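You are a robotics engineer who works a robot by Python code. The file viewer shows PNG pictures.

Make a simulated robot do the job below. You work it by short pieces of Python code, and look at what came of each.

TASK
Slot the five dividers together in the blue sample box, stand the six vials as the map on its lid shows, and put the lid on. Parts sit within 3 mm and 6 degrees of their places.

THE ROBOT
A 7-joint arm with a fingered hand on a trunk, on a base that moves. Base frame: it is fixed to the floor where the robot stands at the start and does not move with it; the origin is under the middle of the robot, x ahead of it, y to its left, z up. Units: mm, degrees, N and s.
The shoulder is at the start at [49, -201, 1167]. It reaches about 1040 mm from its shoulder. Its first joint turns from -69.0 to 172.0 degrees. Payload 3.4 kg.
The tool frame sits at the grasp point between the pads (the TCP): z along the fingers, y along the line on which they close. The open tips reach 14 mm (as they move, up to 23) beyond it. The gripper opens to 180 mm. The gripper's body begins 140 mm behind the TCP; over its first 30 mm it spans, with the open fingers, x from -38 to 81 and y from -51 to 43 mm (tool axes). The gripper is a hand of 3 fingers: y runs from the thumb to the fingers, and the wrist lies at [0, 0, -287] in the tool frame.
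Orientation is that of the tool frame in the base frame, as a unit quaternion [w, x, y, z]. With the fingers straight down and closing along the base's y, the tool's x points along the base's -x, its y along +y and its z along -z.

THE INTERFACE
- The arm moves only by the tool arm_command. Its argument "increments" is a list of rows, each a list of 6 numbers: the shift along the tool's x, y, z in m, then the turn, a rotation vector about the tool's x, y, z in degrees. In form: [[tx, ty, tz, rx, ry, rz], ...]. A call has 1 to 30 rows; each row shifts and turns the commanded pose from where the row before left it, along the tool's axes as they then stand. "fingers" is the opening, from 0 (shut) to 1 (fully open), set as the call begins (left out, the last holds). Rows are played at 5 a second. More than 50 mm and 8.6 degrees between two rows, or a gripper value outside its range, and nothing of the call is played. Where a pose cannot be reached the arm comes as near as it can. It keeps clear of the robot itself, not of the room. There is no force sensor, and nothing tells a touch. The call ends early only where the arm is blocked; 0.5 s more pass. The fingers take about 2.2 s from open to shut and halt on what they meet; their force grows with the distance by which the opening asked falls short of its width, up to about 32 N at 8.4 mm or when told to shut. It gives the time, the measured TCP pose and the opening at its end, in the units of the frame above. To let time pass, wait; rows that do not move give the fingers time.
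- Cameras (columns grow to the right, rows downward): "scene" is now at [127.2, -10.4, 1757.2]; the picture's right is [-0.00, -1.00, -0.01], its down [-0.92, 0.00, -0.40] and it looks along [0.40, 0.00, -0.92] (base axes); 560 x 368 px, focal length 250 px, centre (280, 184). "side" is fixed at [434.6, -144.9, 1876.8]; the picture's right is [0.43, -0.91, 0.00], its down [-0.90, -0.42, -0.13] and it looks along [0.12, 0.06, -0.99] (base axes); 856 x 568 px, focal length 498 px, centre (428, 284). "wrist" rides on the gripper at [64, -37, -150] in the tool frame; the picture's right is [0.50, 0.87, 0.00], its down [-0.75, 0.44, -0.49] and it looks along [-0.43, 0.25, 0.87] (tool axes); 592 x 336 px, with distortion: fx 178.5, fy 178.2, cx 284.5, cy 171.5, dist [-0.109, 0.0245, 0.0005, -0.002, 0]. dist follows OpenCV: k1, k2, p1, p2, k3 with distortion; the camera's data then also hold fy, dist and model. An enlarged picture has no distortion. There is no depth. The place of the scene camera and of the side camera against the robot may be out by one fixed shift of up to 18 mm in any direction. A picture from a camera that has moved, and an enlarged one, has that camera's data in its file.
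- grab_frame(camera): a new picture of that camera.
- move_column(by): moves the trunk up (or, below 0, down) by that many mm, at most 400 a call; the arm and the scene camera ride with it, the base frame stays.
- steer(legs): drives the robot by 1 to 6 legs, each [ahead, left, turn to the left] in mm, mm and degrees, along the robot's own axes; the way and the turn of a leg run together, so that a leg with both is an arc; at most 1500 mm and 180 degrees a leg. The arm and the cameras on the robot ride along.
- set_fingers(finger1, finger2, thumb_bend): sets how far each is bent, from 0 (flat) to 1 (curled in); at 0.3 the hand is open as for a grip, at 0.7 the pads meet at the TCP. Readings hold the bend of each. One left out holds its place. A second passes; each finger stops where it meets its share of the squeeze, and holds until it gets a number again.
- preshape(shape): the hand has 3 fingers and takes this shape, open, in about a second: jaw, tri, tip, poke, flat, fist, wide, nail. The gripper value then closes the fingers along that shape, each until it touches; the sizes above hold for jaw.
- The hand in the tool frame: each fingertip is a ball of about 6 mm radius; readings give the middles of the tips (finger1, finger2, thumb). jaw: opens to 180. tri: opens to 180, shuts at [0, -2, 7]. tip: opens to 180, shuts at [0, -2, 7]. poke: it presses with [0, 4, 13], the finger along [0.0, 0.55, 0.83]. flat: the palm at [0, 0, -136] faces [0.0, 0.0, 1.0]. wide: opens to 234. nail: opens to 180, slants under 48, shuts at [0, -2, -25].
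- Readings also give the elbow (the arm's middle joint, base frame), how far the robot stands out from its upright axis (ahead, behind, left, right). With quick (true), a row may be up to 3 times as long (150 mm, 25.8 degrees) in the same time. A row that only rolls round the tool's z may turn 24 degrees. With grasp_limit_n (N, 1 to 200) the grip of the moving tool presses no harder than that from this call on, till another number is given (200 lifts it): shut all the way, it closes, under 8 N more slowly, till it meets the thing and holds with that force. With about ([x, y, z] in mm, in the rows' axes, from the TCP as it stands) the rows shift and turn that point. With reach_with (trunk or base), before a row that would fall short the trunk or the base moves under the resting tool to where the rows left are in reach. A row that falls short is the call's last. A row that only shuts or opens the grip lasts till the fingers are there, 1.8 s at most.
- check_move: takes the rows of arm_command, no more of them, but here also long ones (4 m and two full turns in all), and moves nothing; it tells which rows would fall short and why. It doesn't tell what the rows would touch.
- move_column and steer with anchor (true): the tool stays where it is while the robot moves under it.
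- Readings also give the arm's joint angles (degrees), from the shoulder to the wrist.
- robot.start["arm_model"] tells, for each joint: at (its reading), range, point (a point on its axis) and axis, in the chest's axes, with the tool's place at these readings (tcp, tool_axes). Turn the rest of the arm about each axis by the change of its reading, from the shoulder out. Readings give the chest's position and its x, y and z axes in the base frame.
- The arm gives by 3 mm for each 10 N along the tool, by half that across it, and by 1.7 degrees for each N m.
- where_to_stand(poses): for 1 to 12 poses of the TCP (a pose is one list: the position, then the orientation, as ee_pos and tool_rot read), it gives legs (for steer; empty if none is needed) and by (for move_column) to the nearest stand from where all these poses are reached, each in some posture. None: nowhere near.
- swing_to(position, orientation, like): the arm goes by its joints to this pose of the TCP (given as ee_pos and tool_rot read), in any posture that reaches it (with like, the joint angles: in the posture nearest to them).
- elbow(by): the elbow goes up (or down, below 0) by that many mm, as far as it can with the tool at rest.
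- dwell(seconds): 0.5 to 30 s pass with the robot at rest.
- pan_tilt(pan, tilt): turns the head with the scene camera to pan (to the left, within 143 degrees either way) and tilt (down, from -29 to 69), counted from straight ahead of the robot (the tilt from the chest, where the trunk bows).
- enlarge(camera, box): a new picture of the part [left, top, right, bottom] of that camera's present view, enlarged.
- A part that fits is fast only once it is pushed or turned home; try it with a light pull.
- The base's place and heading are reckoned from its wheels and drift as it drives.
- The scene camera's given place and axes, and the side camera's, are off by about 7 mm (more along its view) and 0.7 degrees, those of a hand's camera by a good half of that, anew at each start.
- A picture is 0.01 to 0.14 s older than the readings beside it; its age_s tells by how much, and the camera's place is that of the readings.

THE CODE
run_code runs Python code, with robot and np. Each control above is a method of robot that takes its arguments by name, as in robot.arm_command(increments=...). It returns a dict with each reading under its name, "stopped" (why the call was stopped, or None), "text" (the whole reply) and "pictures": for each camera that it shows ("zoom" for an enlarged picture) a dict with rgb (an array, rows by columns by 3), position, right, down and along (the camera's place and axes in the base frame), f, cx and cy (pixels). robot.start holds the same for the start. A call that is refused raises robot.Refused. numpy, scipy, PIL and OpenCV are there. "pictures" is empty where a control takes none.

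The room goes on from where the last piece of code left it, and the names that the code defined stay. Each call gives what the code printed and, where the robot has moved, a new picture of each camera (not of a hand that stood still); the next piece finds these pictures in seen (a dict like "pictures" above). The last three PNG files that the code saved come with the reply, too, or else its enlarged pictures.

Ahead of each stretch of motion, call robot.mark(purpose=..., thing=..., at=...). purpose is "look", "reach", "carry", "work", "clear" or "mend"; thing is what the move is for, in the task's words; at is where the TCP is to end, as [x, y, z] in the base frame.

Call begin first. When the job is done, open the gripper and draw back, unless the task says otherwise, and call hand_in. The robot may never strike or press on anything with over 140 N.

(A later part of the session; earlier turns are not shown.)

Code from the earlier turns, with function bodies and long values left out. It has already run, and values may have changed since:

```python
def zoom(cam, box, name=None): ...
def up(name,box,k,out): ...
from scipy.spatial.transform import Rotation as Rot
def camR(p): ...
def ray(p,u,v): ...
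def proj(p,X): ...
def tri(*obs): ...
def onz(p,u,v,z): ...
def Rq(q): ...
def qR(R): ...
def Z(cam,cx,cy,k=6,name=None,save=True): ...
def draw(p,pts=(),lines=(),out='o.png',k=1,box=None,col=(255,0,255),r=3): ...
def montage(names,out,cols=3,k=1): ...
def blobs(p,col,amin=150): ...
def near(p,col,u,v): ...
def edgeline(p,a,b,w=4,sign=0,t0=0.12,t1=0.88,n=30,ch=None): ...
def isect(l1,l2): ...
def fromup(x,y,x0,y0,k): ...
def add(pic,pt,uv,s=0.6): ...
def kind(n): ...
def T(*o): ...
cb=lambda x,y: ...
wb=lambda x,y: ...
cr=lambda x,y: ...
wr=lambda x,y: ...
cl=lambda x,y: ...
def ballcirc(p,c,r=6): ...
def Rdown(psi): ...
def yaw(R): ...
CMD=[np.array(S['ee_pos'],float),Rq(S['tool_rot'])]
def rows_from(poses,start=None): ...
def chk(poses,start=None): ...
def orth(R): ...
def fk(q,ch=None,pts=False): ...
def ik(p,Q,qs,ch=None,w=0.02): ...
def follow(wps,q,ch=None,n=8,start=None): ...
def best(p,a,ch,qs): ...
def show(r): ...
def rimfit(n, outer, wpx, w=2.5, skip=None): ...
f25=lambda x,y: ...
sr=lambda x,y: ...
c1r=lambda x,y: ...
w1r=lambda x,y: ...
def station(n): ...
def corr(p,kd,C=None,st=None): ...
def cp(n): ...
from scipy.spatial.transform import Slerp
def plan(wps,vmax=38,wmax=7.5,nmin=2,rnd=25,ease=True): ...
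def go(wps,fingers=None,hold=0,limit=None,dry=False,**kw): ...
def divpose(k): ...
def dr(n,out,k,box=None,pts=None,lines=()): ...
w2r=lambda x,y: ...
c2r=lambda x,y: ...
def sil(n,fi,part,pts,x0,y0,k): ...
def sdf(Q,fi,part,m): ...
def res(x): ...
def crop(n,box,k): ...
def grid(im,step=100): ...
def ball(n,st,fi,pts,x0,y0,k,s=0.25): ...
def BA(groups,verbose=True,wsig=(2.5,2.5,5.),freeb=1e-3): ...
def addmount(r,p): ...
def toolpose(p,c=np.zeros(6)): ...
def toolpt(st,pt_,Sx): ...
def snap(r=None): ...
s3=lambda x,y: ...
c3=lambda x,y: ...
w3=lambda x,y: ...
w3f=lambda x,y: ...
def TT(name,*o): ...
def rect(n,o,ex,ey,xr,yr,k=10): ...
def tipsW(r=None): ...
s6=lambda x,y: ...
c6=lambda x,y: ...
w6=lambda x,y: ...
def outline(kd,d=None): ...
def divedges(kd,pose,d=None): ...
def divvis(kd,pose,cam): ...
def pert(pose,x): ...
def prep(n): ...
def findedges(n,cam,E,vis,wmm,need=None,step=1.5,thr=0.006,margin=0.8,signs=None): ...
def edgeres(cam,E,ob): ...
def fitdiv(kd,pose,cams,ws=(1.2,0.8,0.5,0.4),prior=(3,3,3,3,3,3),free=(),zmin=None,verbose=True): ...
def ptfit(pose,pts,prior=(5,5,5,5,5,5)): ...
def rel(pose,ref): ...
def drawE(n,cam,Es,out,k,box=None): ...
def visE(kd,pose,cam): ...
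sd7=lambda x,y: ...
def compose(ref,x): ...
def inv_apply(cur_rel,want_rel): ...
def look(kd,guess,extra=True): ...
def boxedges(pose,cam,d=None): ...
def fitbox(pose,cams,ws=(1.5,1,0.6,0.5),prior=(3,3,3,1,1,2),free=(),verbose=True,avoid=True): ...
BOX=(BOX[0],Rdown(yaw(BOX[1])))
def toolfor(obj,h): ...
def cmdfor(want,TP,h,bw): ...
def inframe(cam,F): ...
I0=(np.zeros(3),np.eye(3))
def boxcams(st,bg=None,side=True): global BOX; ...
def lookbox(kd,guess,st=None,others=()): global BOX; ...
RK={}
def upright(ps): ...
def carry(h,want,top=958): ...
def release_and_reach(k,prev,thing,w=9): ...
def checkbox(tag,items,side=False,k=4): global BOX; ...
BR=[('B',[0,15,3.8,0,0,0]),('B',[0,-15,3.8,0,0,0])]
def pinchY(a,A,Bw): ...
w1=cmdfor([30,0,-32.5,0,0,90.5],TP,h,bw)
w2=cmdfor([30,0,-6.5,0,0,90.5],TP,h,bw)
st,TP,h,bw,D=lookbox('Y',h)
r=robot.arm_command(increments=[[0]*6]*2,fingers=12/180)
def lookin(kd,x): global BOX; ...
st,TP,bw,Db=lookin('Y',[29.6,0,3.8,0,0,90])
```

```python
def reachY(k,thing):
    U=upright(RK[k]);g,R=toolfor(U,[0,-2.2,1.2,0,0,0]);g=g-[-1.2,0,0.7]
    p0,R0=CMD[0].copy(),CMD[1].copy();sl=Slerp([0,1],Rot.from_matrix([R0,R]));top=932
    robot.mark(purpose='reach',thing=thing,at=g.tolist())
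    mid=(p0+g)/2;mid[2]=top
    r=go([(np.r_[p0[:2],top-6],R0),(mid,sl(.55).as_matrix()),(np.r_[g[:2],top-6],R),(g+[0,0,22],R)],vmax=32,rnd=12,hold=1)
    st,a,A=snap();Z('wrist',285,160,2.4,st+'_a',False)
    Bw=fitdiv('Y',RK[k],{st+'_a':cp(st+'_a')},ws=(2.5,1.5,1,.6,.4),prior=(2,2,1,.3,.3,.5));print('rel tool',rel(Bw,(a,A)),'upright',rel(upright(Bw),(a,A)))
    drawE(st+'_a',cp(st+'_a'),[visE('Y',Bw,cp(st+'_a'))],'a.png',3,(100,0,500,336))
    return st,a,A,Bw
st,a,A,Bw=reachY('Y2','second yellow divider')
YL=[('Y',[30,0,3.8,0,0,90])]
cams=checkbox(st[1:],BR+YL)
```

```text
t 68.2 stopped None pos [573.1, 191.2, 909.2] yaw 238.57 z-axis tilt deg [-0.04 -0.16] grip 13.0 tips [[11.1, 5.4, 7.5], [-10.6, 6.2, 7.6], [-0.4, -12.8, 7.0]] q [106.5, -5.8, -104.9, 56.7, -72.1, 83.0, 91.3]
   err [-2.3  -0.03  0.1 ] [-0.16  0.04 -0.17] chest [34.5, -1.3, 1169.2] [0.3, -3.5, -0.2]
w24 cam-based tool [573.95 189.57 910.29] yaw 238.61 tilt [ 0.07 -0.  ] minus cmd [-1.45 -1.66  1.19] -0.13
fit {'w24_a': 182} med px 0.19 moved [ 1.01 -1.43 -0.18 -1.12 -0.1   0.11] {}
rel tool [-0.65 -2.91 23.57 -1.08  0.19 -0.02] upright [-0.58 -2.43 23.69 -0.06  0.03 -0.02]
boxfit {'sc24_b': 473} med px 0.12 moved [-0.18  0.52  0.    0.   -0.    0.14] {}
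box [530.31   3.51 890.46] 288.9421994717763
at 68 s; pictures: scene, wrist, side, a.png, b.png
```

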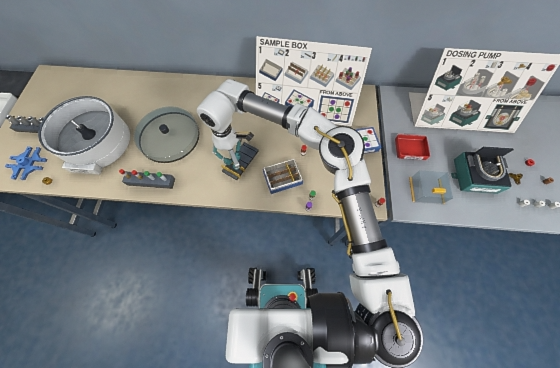

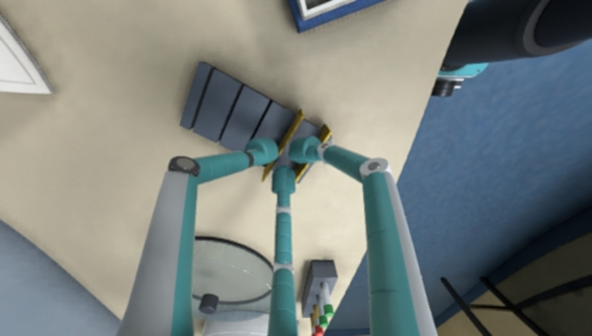

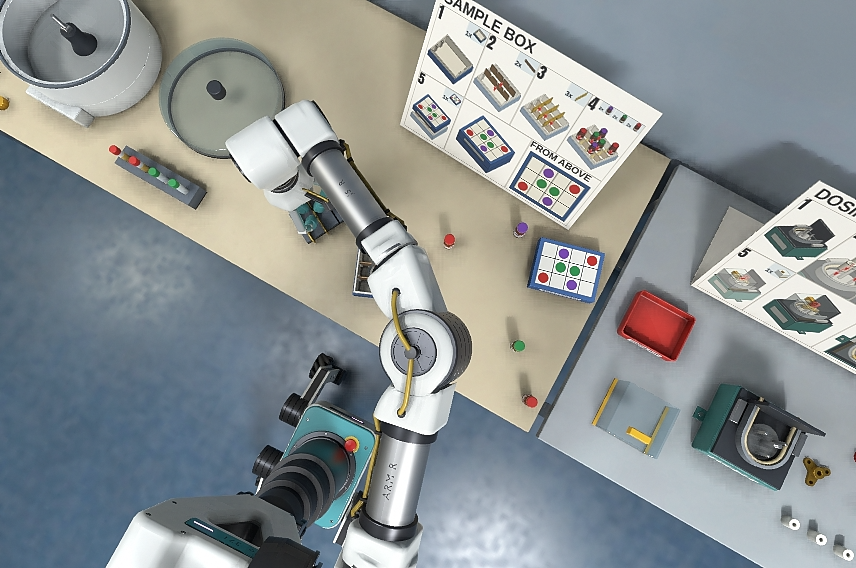

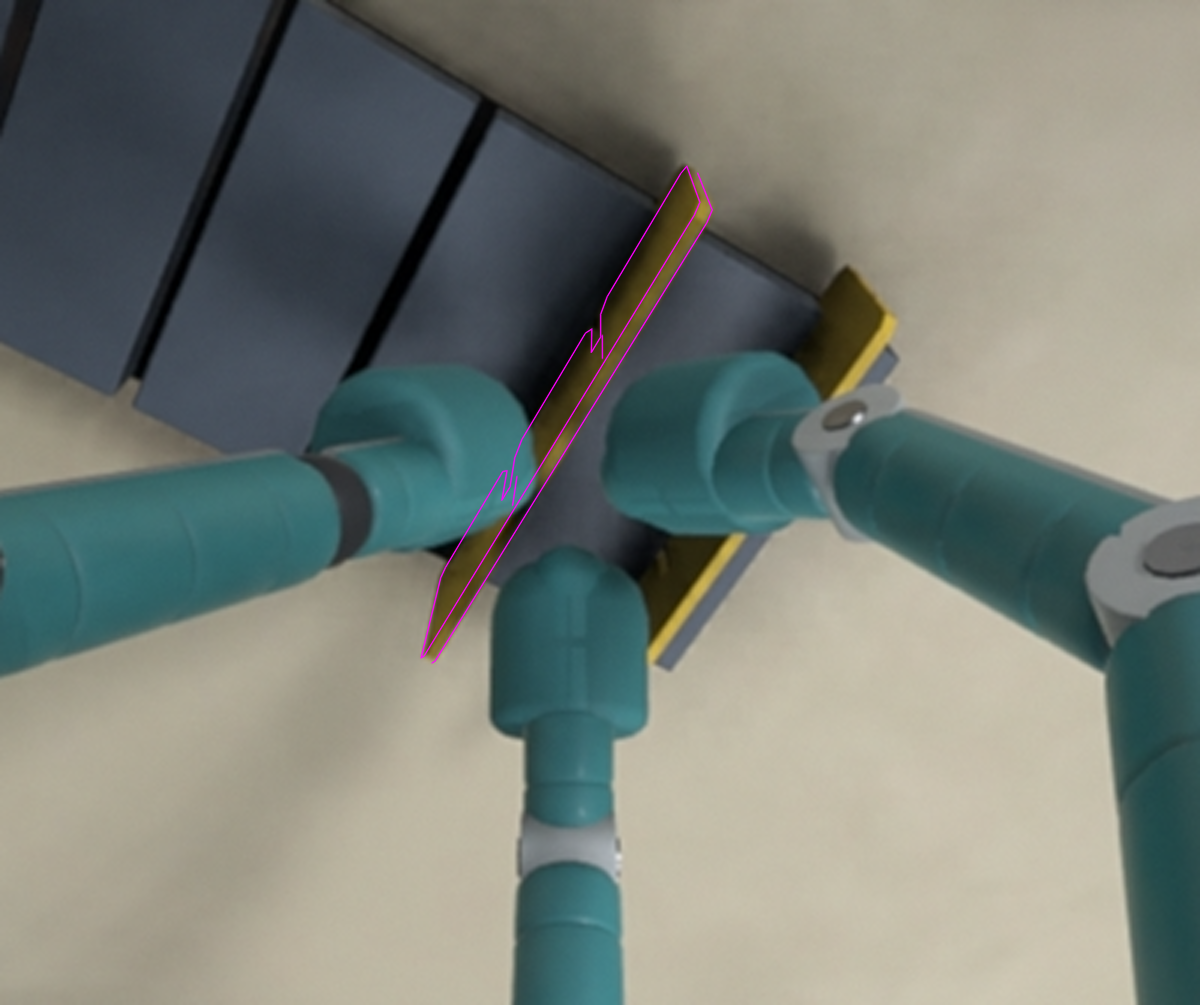

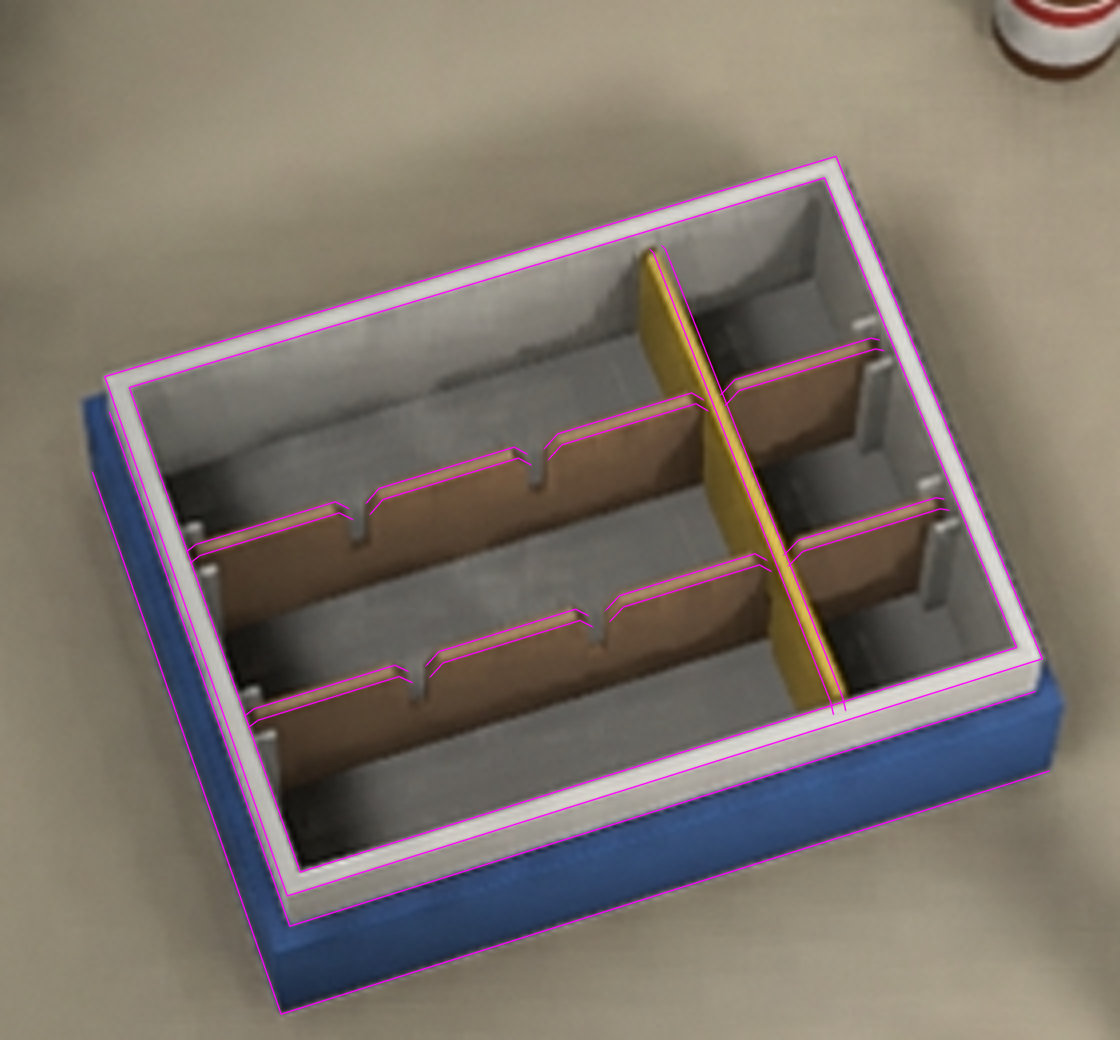

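```python
def pinchY(a,A,Bw):
    cur=rel(upright(Bw),(a,A));cur[3:5]=0
    g,R=inv_apply(cur,[0,-2.2,1.2,0,0,0.2]);g[2]=887.3
    r=go([(g+[0,0,14],R),(g,R)],vmax=8,rnd=3,hold=1,fingers=18)
    r=robot.arm_command(increments=[[0]*6]*4,fingers=1/180,grasp_limit_n=12);show(r)
    return look('Y',[0,-2.0,0.3,0,0,0.2])
st,a,A,h=pinchY(a,A,Bw)
```

```text
t 69.6 stopped None pos [573.7, 192.0, 887.8] yaw 239.08 z-axis tilt deg [-0.1  -0.06] grip 19.1 tips [[14.1, 7.9, 7.1], [-13.3, 8.9, 7.2], [-0.5, -16.2, 7.1]] q [104.8, -6.1, -105.8, 56.3, -73.0, 81.5, 90.8]
   err [-2.2  0.4  0.5] [-0.06  0.1   0.12] chest [34.6, -1.4, 1169.2] [0.3, -3.5, -0.2]
t 71.4 stopped None pos [574.0, 191.9, 887.3] yaw 239.08 z-axis tilt deg [-0.1  -0.06] grip 1.8 tips [[3.7, 4.4, 5.6], [-4.3, 3.5, 6.2], [-0.3, -5.8, 6.9]] q [104.7, -6.1, -105.8, 56.3, -73.0, 81.5, 90.8]
   err [-1.9  0.3  0. ] [-0.06  0.1   0.12] chest [34.7, -1.4, 1169.2] [0.3, -3.5, -0.2]
w25 cam-based tool [573.77 190.53 889.47] yaw 239.13 tilt [ 0.02 -0.02] minus cmd [-2.13 -1.07  2.17] 0.17
fit {'w25_a': 136, 'w25_f': 84} med px 0.25 moved [ 1.35  0.92  0.87  0.25 -0.33  0.2 ] {}
in hand [ 1.35 -1.08  1.17  0.25 -0.33  0.4 ]
at 71 s; pictures: scene, wrist, side, a.png
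```

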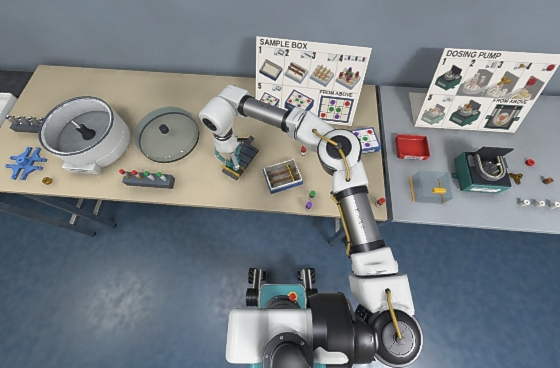

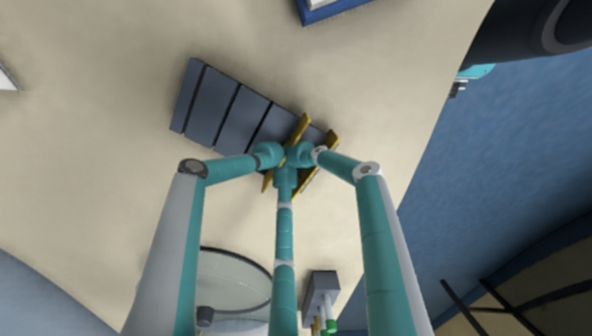

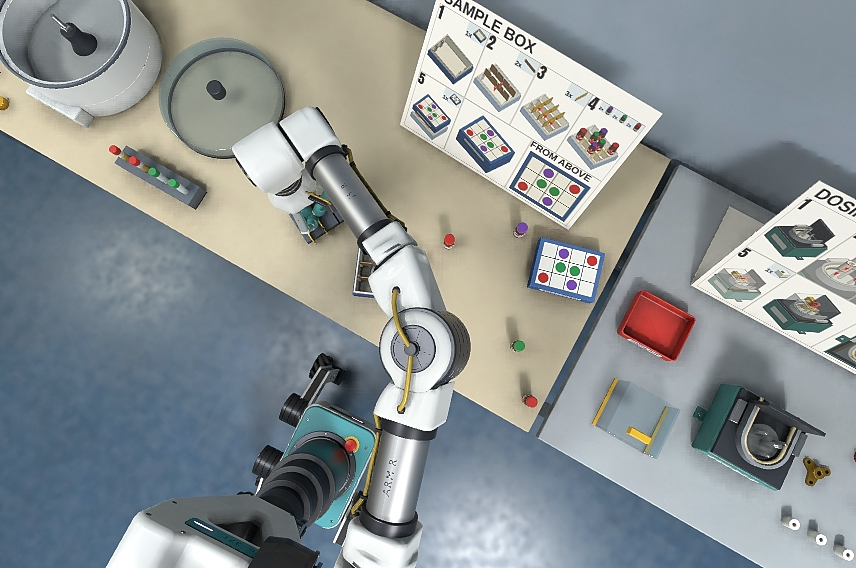

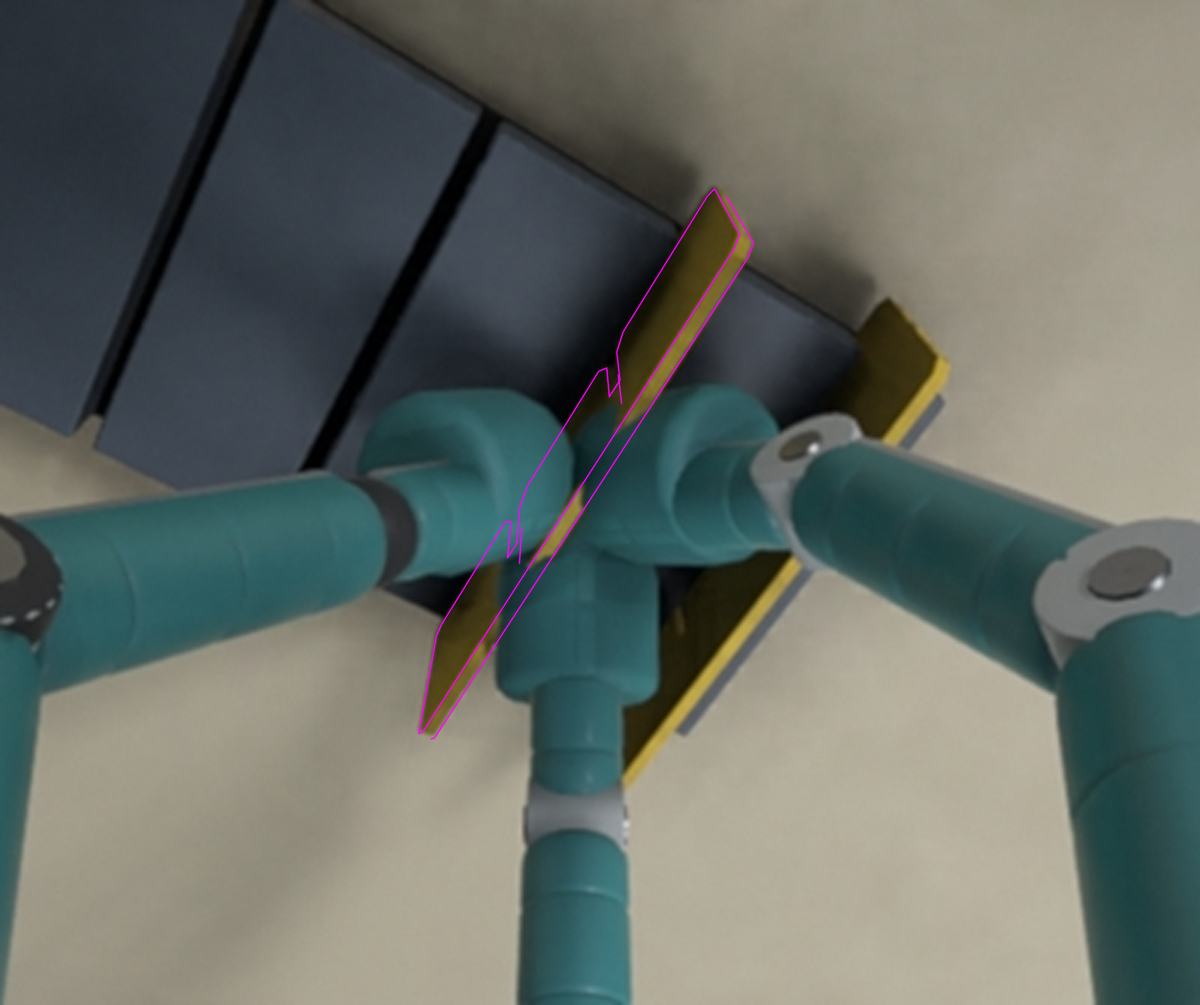

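```python
def carry(h,want,top=958,bias=(0,0,0),hold=3):
    g,R=toolfor(compose(BOX,want),h);g=g-bias;p0,R0=CMD[0].copy(),CMD[1].copy();sl=Slerp([0,1],Rot.from_matrix([R0,R]))
    up_=p0.copy();up_[2]=top-8;mid=(p0+g)/2;mid[2]=top;e_=g.copy();e_[2]=max(top-6,g[2]+10)
    poses=[(p0+[0,0,3],R0),(p0+[0,0,10],R0),(p0+[0,0,22],R0)]
    save=list(CMD);CMD[:]=poses[-1]
    poses+=plan([(up_,R0),(mid,sl(.55).as_matrix()),(e_,R),(g+[0,0,5],R)],vmax=30,rnd=14);CMD[:]=save
    poses+=[(g+[0,0,2],R)]+[(g,R)]*hold
    rows=rows_from(poses);t=robot.check_move(increments=rows)['text'].split('\n')[0];assert 'every row' in t,t
    r=robot.arm_command(increments=rows);CMD[:]=poses[-1];show(r);return r
robot.mark(purpose='carry',thing='second yellow divider',at=toolfor(compose(BOX,[0,0,-7,0,0,90]),h)[0].tolist())
r=carry(h,[0,0,-39,0,0,90],top=950,bias=(-1,0.3,0.3))
st,a,A,h=look('Y',h)
st,TP,h,bw,D=lookbox('Y',h,st=st)
print(rel(D,compose(bw,[0,0,0,0,0,90])))
```

```text
t 75.1 stopped None pos [532.0, 6.2, 930.1] yaw 199.45 z-axis tilt deg [-0.53  0.37] grip 1.9 tips [[3.9, 2.8, 6.3], [-4.4, 2.4, 6.0], [0.2, -7.1, 6.2]] q [113.7, 22.6, -108.6, 89.6, -72.4, 79.2, 133.0]
   err [-0.23  1.54 -0.23] [0.25 0.14 0.11] chest [32.5, -4.1, 1171.8] [0.3, -3.5, -0.2]
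w26 cam-based tool [530.43   5.6  931.08] yaw 199.52 tilt [-0.4   0.41] minus cmd [-1.8   0.94  0.75] 0.18
fit {'w26_a': 151, 'w26_f': 86} med px 0.18 moved [-0.11 -1.37 -0.79 -0.98  1.26  0.4 ] {}
in hand [ 1.25 -2.44  0.38 -0.73  0.92  0.8 ]
boxfit {'sc26_b': 432} med px 0.14 moved [ 0.13  0.01  0.    0.   -0.   -0.02] {}
boxfit {'w26_b': 358} med px 0.13 moved [-0.22  0.34  0.24  0.26 -0.01  0.09] {}
fit {'sc26_b': 81, 'w26_a': 150, 'w26_f': 85} med px 0.16 moved [ 0.01  0.11  0.5   0.02 -0.37  0.09] {}
divider in box [  0.48  -0.08 -39.97  -1.78  -0.12  90.25] in hand [ 1.27 -2.33  0.87 -0.71  0.55  0.89]
[ -0.08  -0.48 -39.97  -1.21   1.06   0.25]
at 75 s; pictures: scene, wrist, side, a.png, b.png
```

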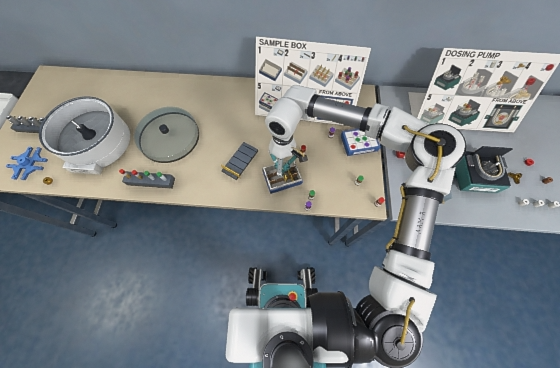

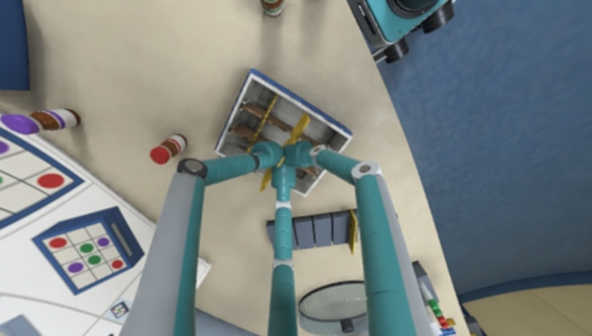

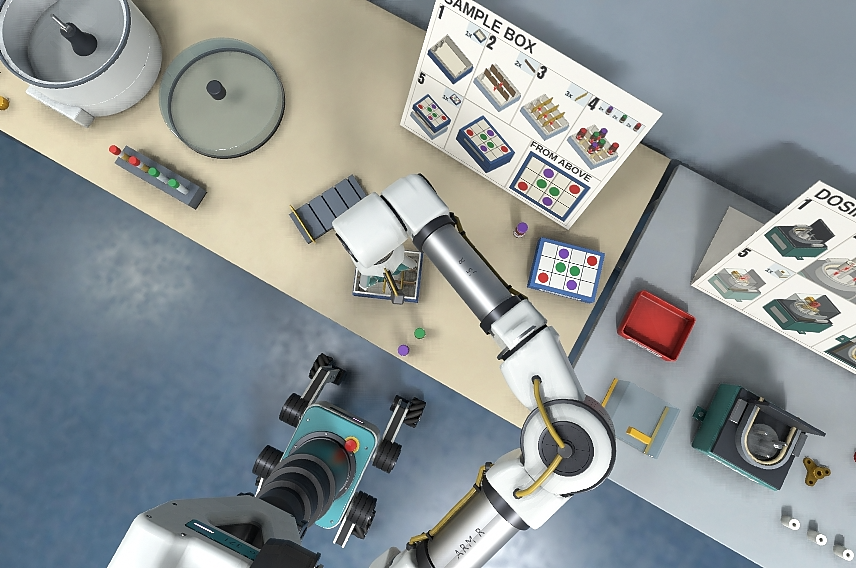

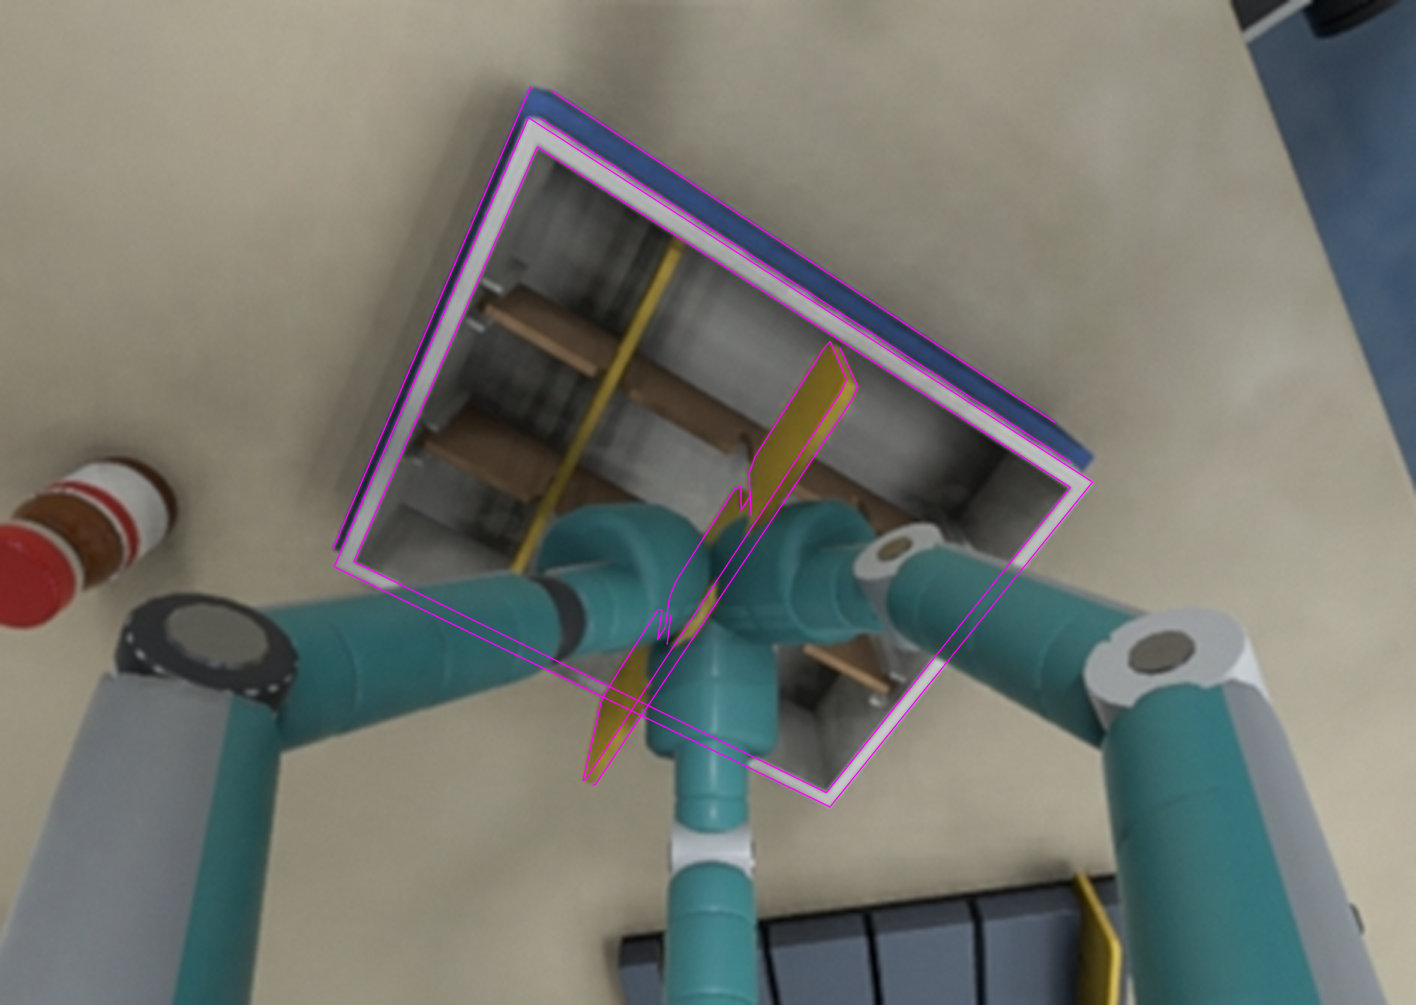

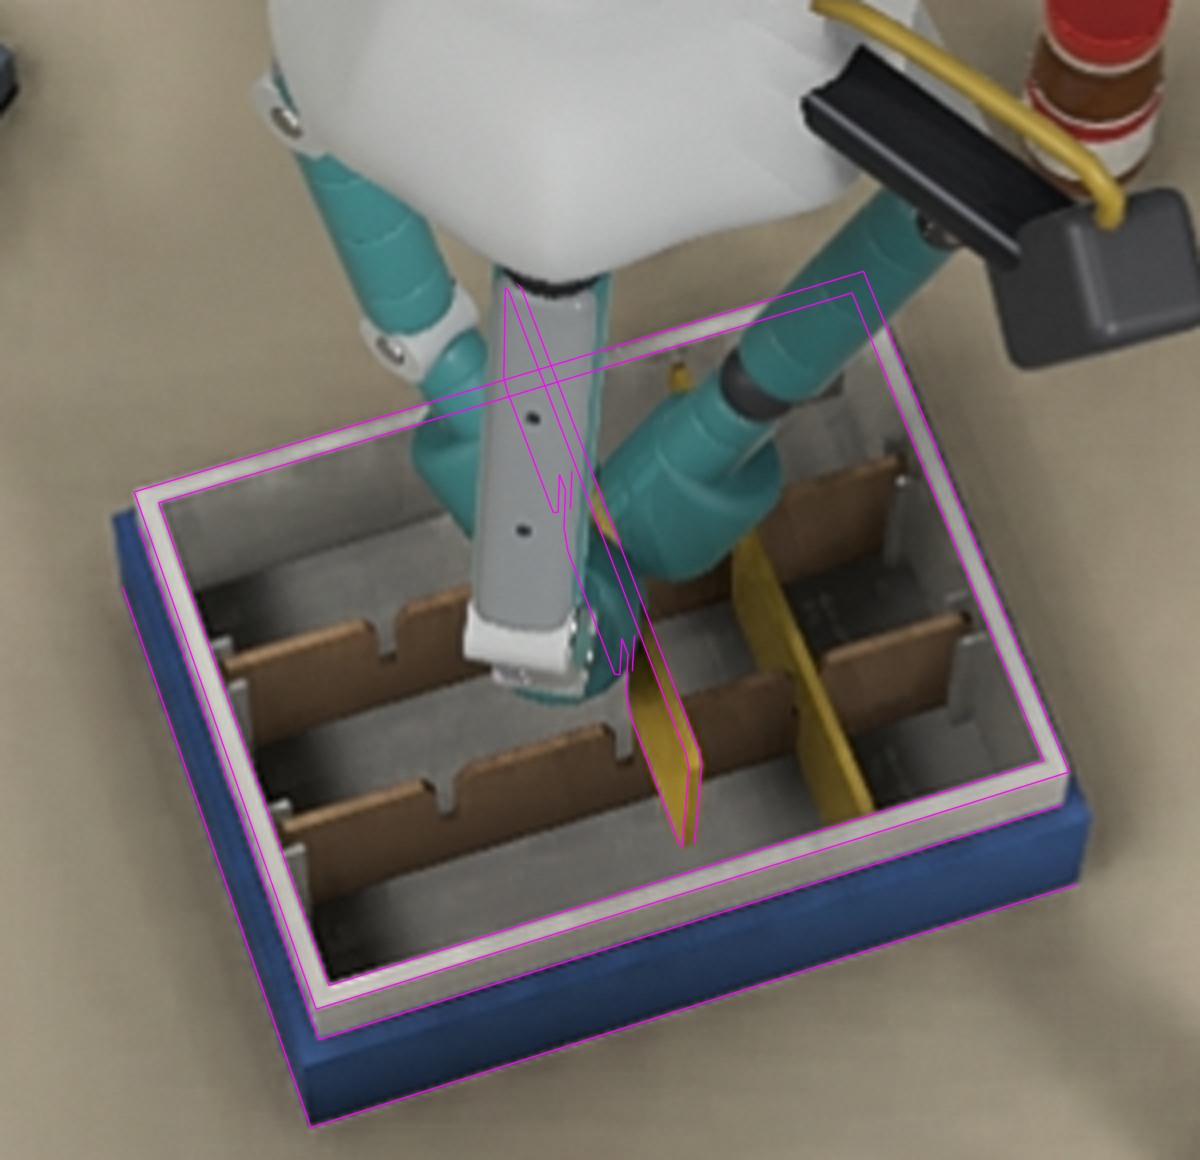

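```python
w1=cmdfor([0,0,-35,0,0,90],TP,h,bw);w2=cmdfor([0,0,-7.3,0,0,90],TP,h,bw)
r=go([w1,w2],vmax=5.5,rnd=1,hold=1)
st,TP,h,bw,D=lookbox('Y',h);print(rel(D,compose(bw,[0,0,0,0,0,90])))
```

```text
t 77.3 stopped None pos [531.5, 5.1, 897.4] yaw 199.48 z-axis tilt deg [ 1.15 -0.62] grip 1.5 tips [[4.1, 2.6, 6.0], [-4.4, 2.4, 6.0], [0.2, -7.1, 6.2]] q [111.9, 21.9, -110.2, 91.0, -75.9, 76.5, 135.4]
   err [-0.61 -0.06 -0.23] [ 0.06 -0.15 -0.11] chest [32.5, -3.9, 1171.8] [0.3, -3.5, -0.2]
w27 cam-based tool [529.82   5.74 898.43] yaw 199.50 tilt [ 1.06 -0.57] minus cmd [-2.29  0.59  0.8 ] -0.09
boxfit {'sc27_b': 403} med px 0.13 moved [-0.06  0.27  0.    0.   -0.   -0.03] {}
boxfit {'w27_b': 367} med px 0.08 moved [-0.18  0.45  0.48  0.19 -0.26  0.05] {}
fit {'sc27_b': 47, 'w27_a': 123, 'w27_f': 72} med px 0.17 moved [ 0.05 -0.35 -0.03  0.02 -0.    0.27] {}
divider in box [ 0.5   0.27 -7.63  0.42  0.29 90.61] in hand [ 1.33 -2.68  0.85 -0.69  0.55  1.16]
[ 0.27 -0.5  -7.63  0.45 -0.08  0.61]
at 77 s; pictures: scene, wrist, side, a.png, b.png
```

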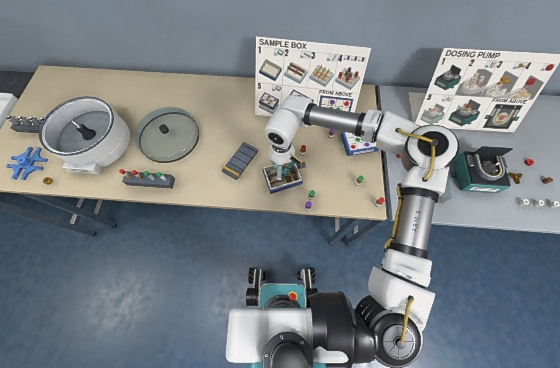

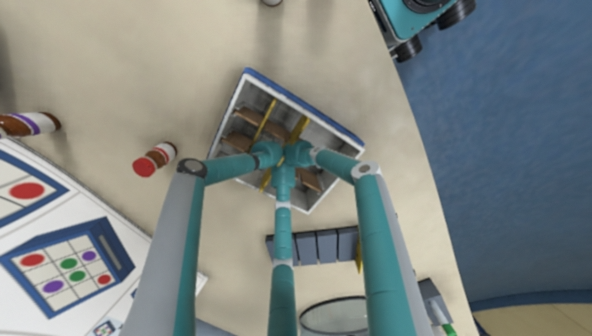

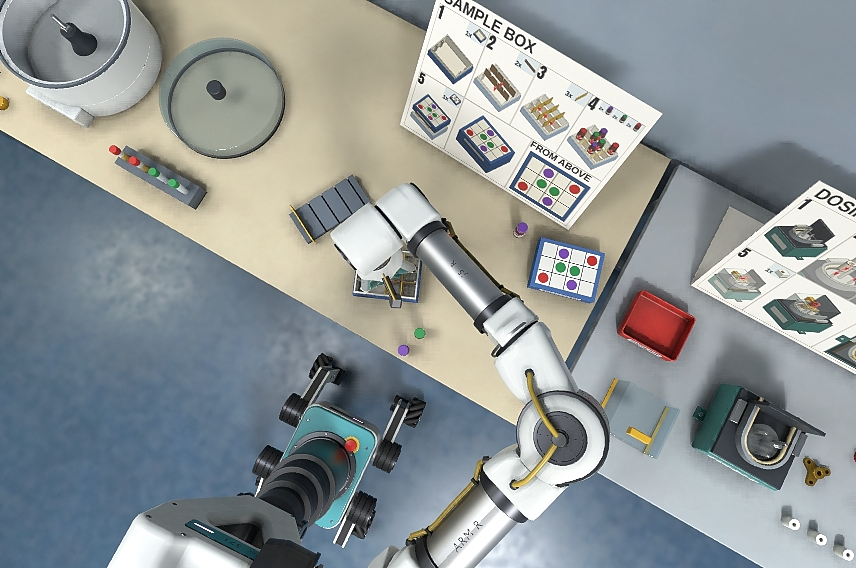

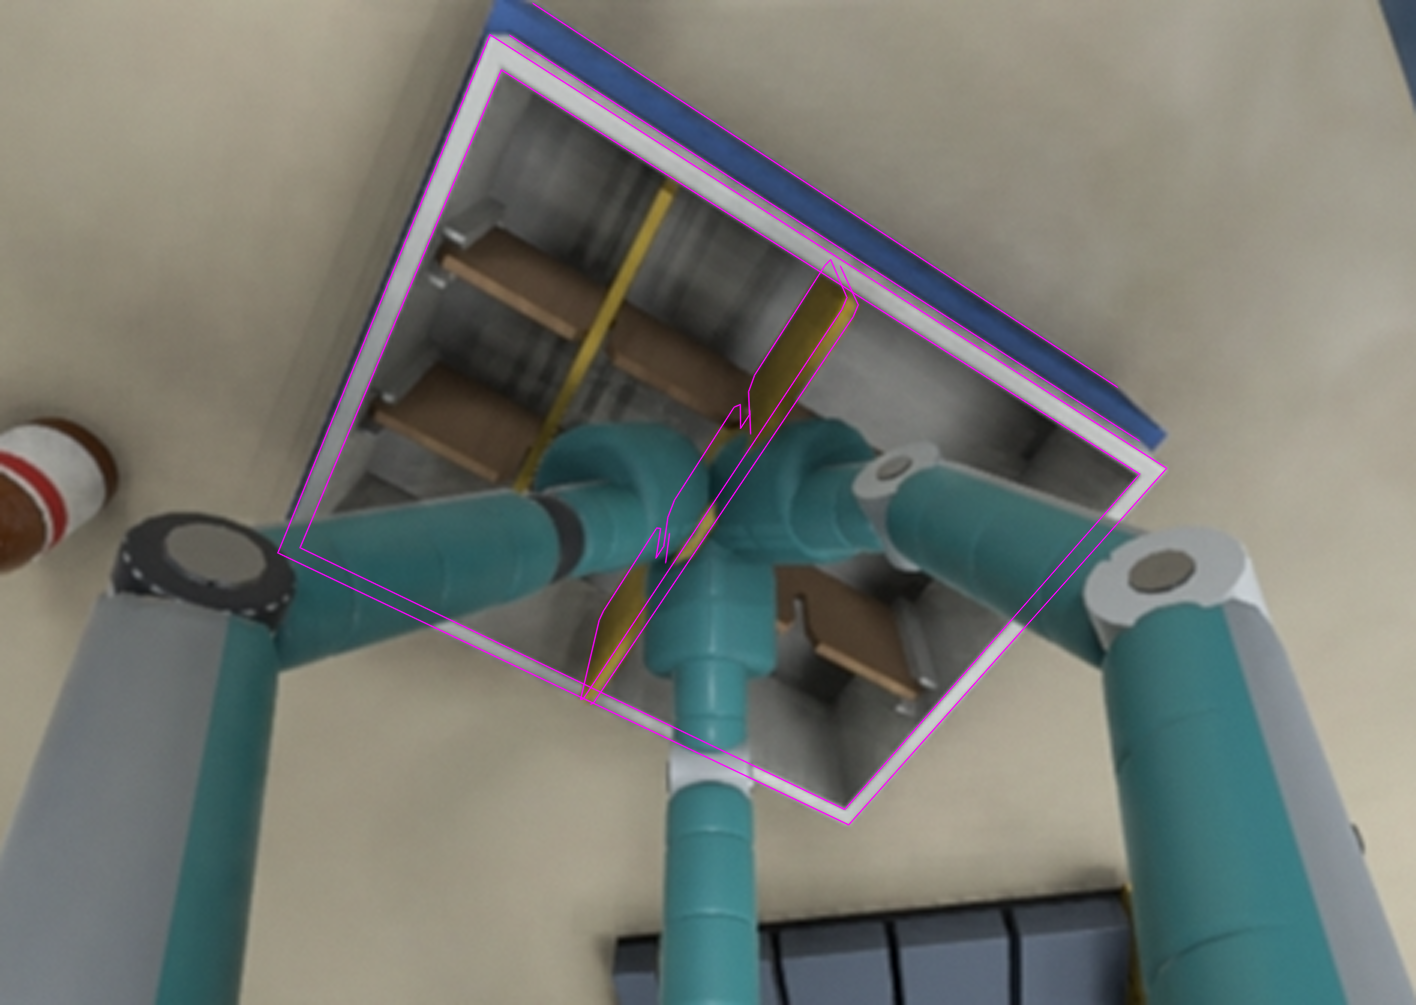

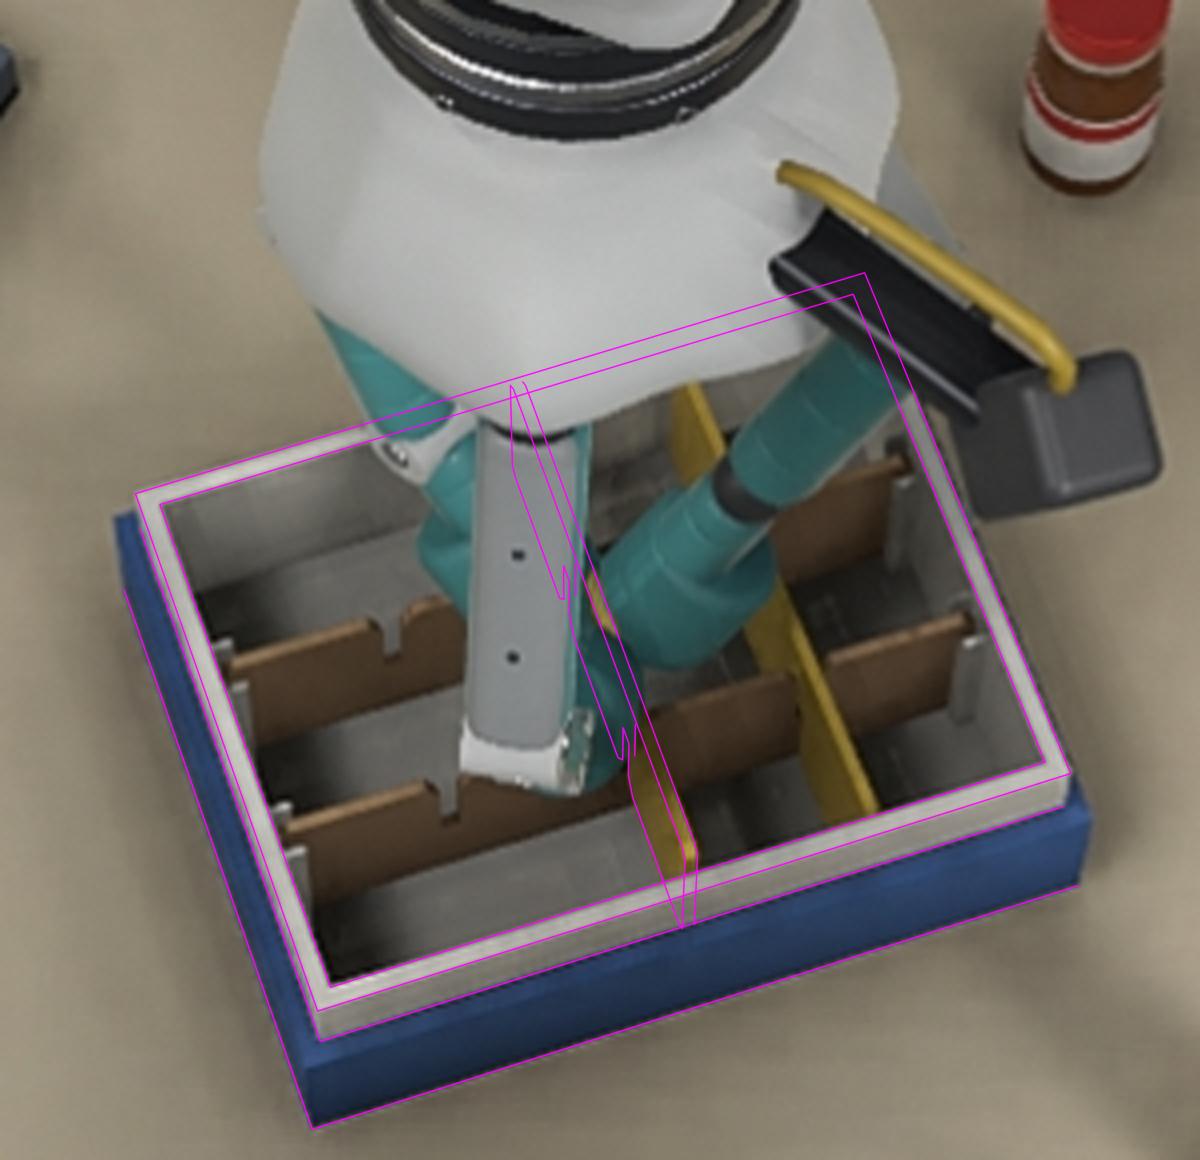

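```python
robot.mark(purpose='clear',thing='second yellow divider',at=CMD[0].tolist())
r=robot.arm_command(increments=[[0]*6]*2,fingers=12/180);show(r)
st,TP,bw,Db=lookin('Y',[0.2,0,3.8,0,0,90])
Z('side',330,208,6,'sd%s_r'%st[1:],False);Z('scene',240,162,6,'sc%s_r'%st[1:],False)
cams={n:cp(n) for n in['sd%s_r'%st[1:],'sc%s_r'%st[1:]]}
RK['Y1']=fitdiv('Y',RK['Y1'],cams,ws=(2,1,.7,.5),prior=(3,3,.5,1,1,2));print(RK['Y1'][0],yaw(RK['Y1'][1]),RK['Y1'][1][:,2])
```

```text
t 78.6 stopped None pos [531.5, 5.1, 897.4] yaw 199.48 z-axis tilt deg [ 1.15 -0.62] grip 11.5 tips [[10.6, 5.6, 6.9], [-9.3, 4.6, 7.1], [-0.3, -12.3, 8.1]] q [111.9, 21.9, -110.2, 91.0, -75.9, 76.5, 135.4]
   err [-0.61 -0.06 -0.23] [ 0.06 -0.15 -0.11] chest [32.5, -4.0, 1171.8] [0.3, -3.5, -0.2]
w28 cam-based tool [529.84   5.79 898.45] yaw 199.51 tilt [ 1.06 -0.55] minus cmd [-2.27  0.63  0.82] -0.08
boxfit {'sc28_b': 401} med px 0.13 moved [-0.02 -0.09  0.    0.   -0.    0.  ] {}
boxfit {'w28_b': 369} med px 0.08 moved [-0.25  0.52  0.38  0.19 -0.22  0.05] {}
fit {'sc28_b': 51, 'w28_a': 149, 'w28_f': 122} med px 0.22 moved [ 0.48  0.23 -0.42  0.31 -0.02  0.3 ] {}
in box [ 0.48  0.23  3.38  0.31 -0.02  0.3 ]
fit {'sd28_r': 257, 'sc28_r': 207} med px 0.11 moved [-0.    0.02 -0.09  0.01 -0.01 -0.  ] {}
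[548.61 206.75 886.5 ] 238.47668271481558 [ 0. -0. -1.]
at 79 s; pictures: scene, wrist, side, a.png, b.png
```

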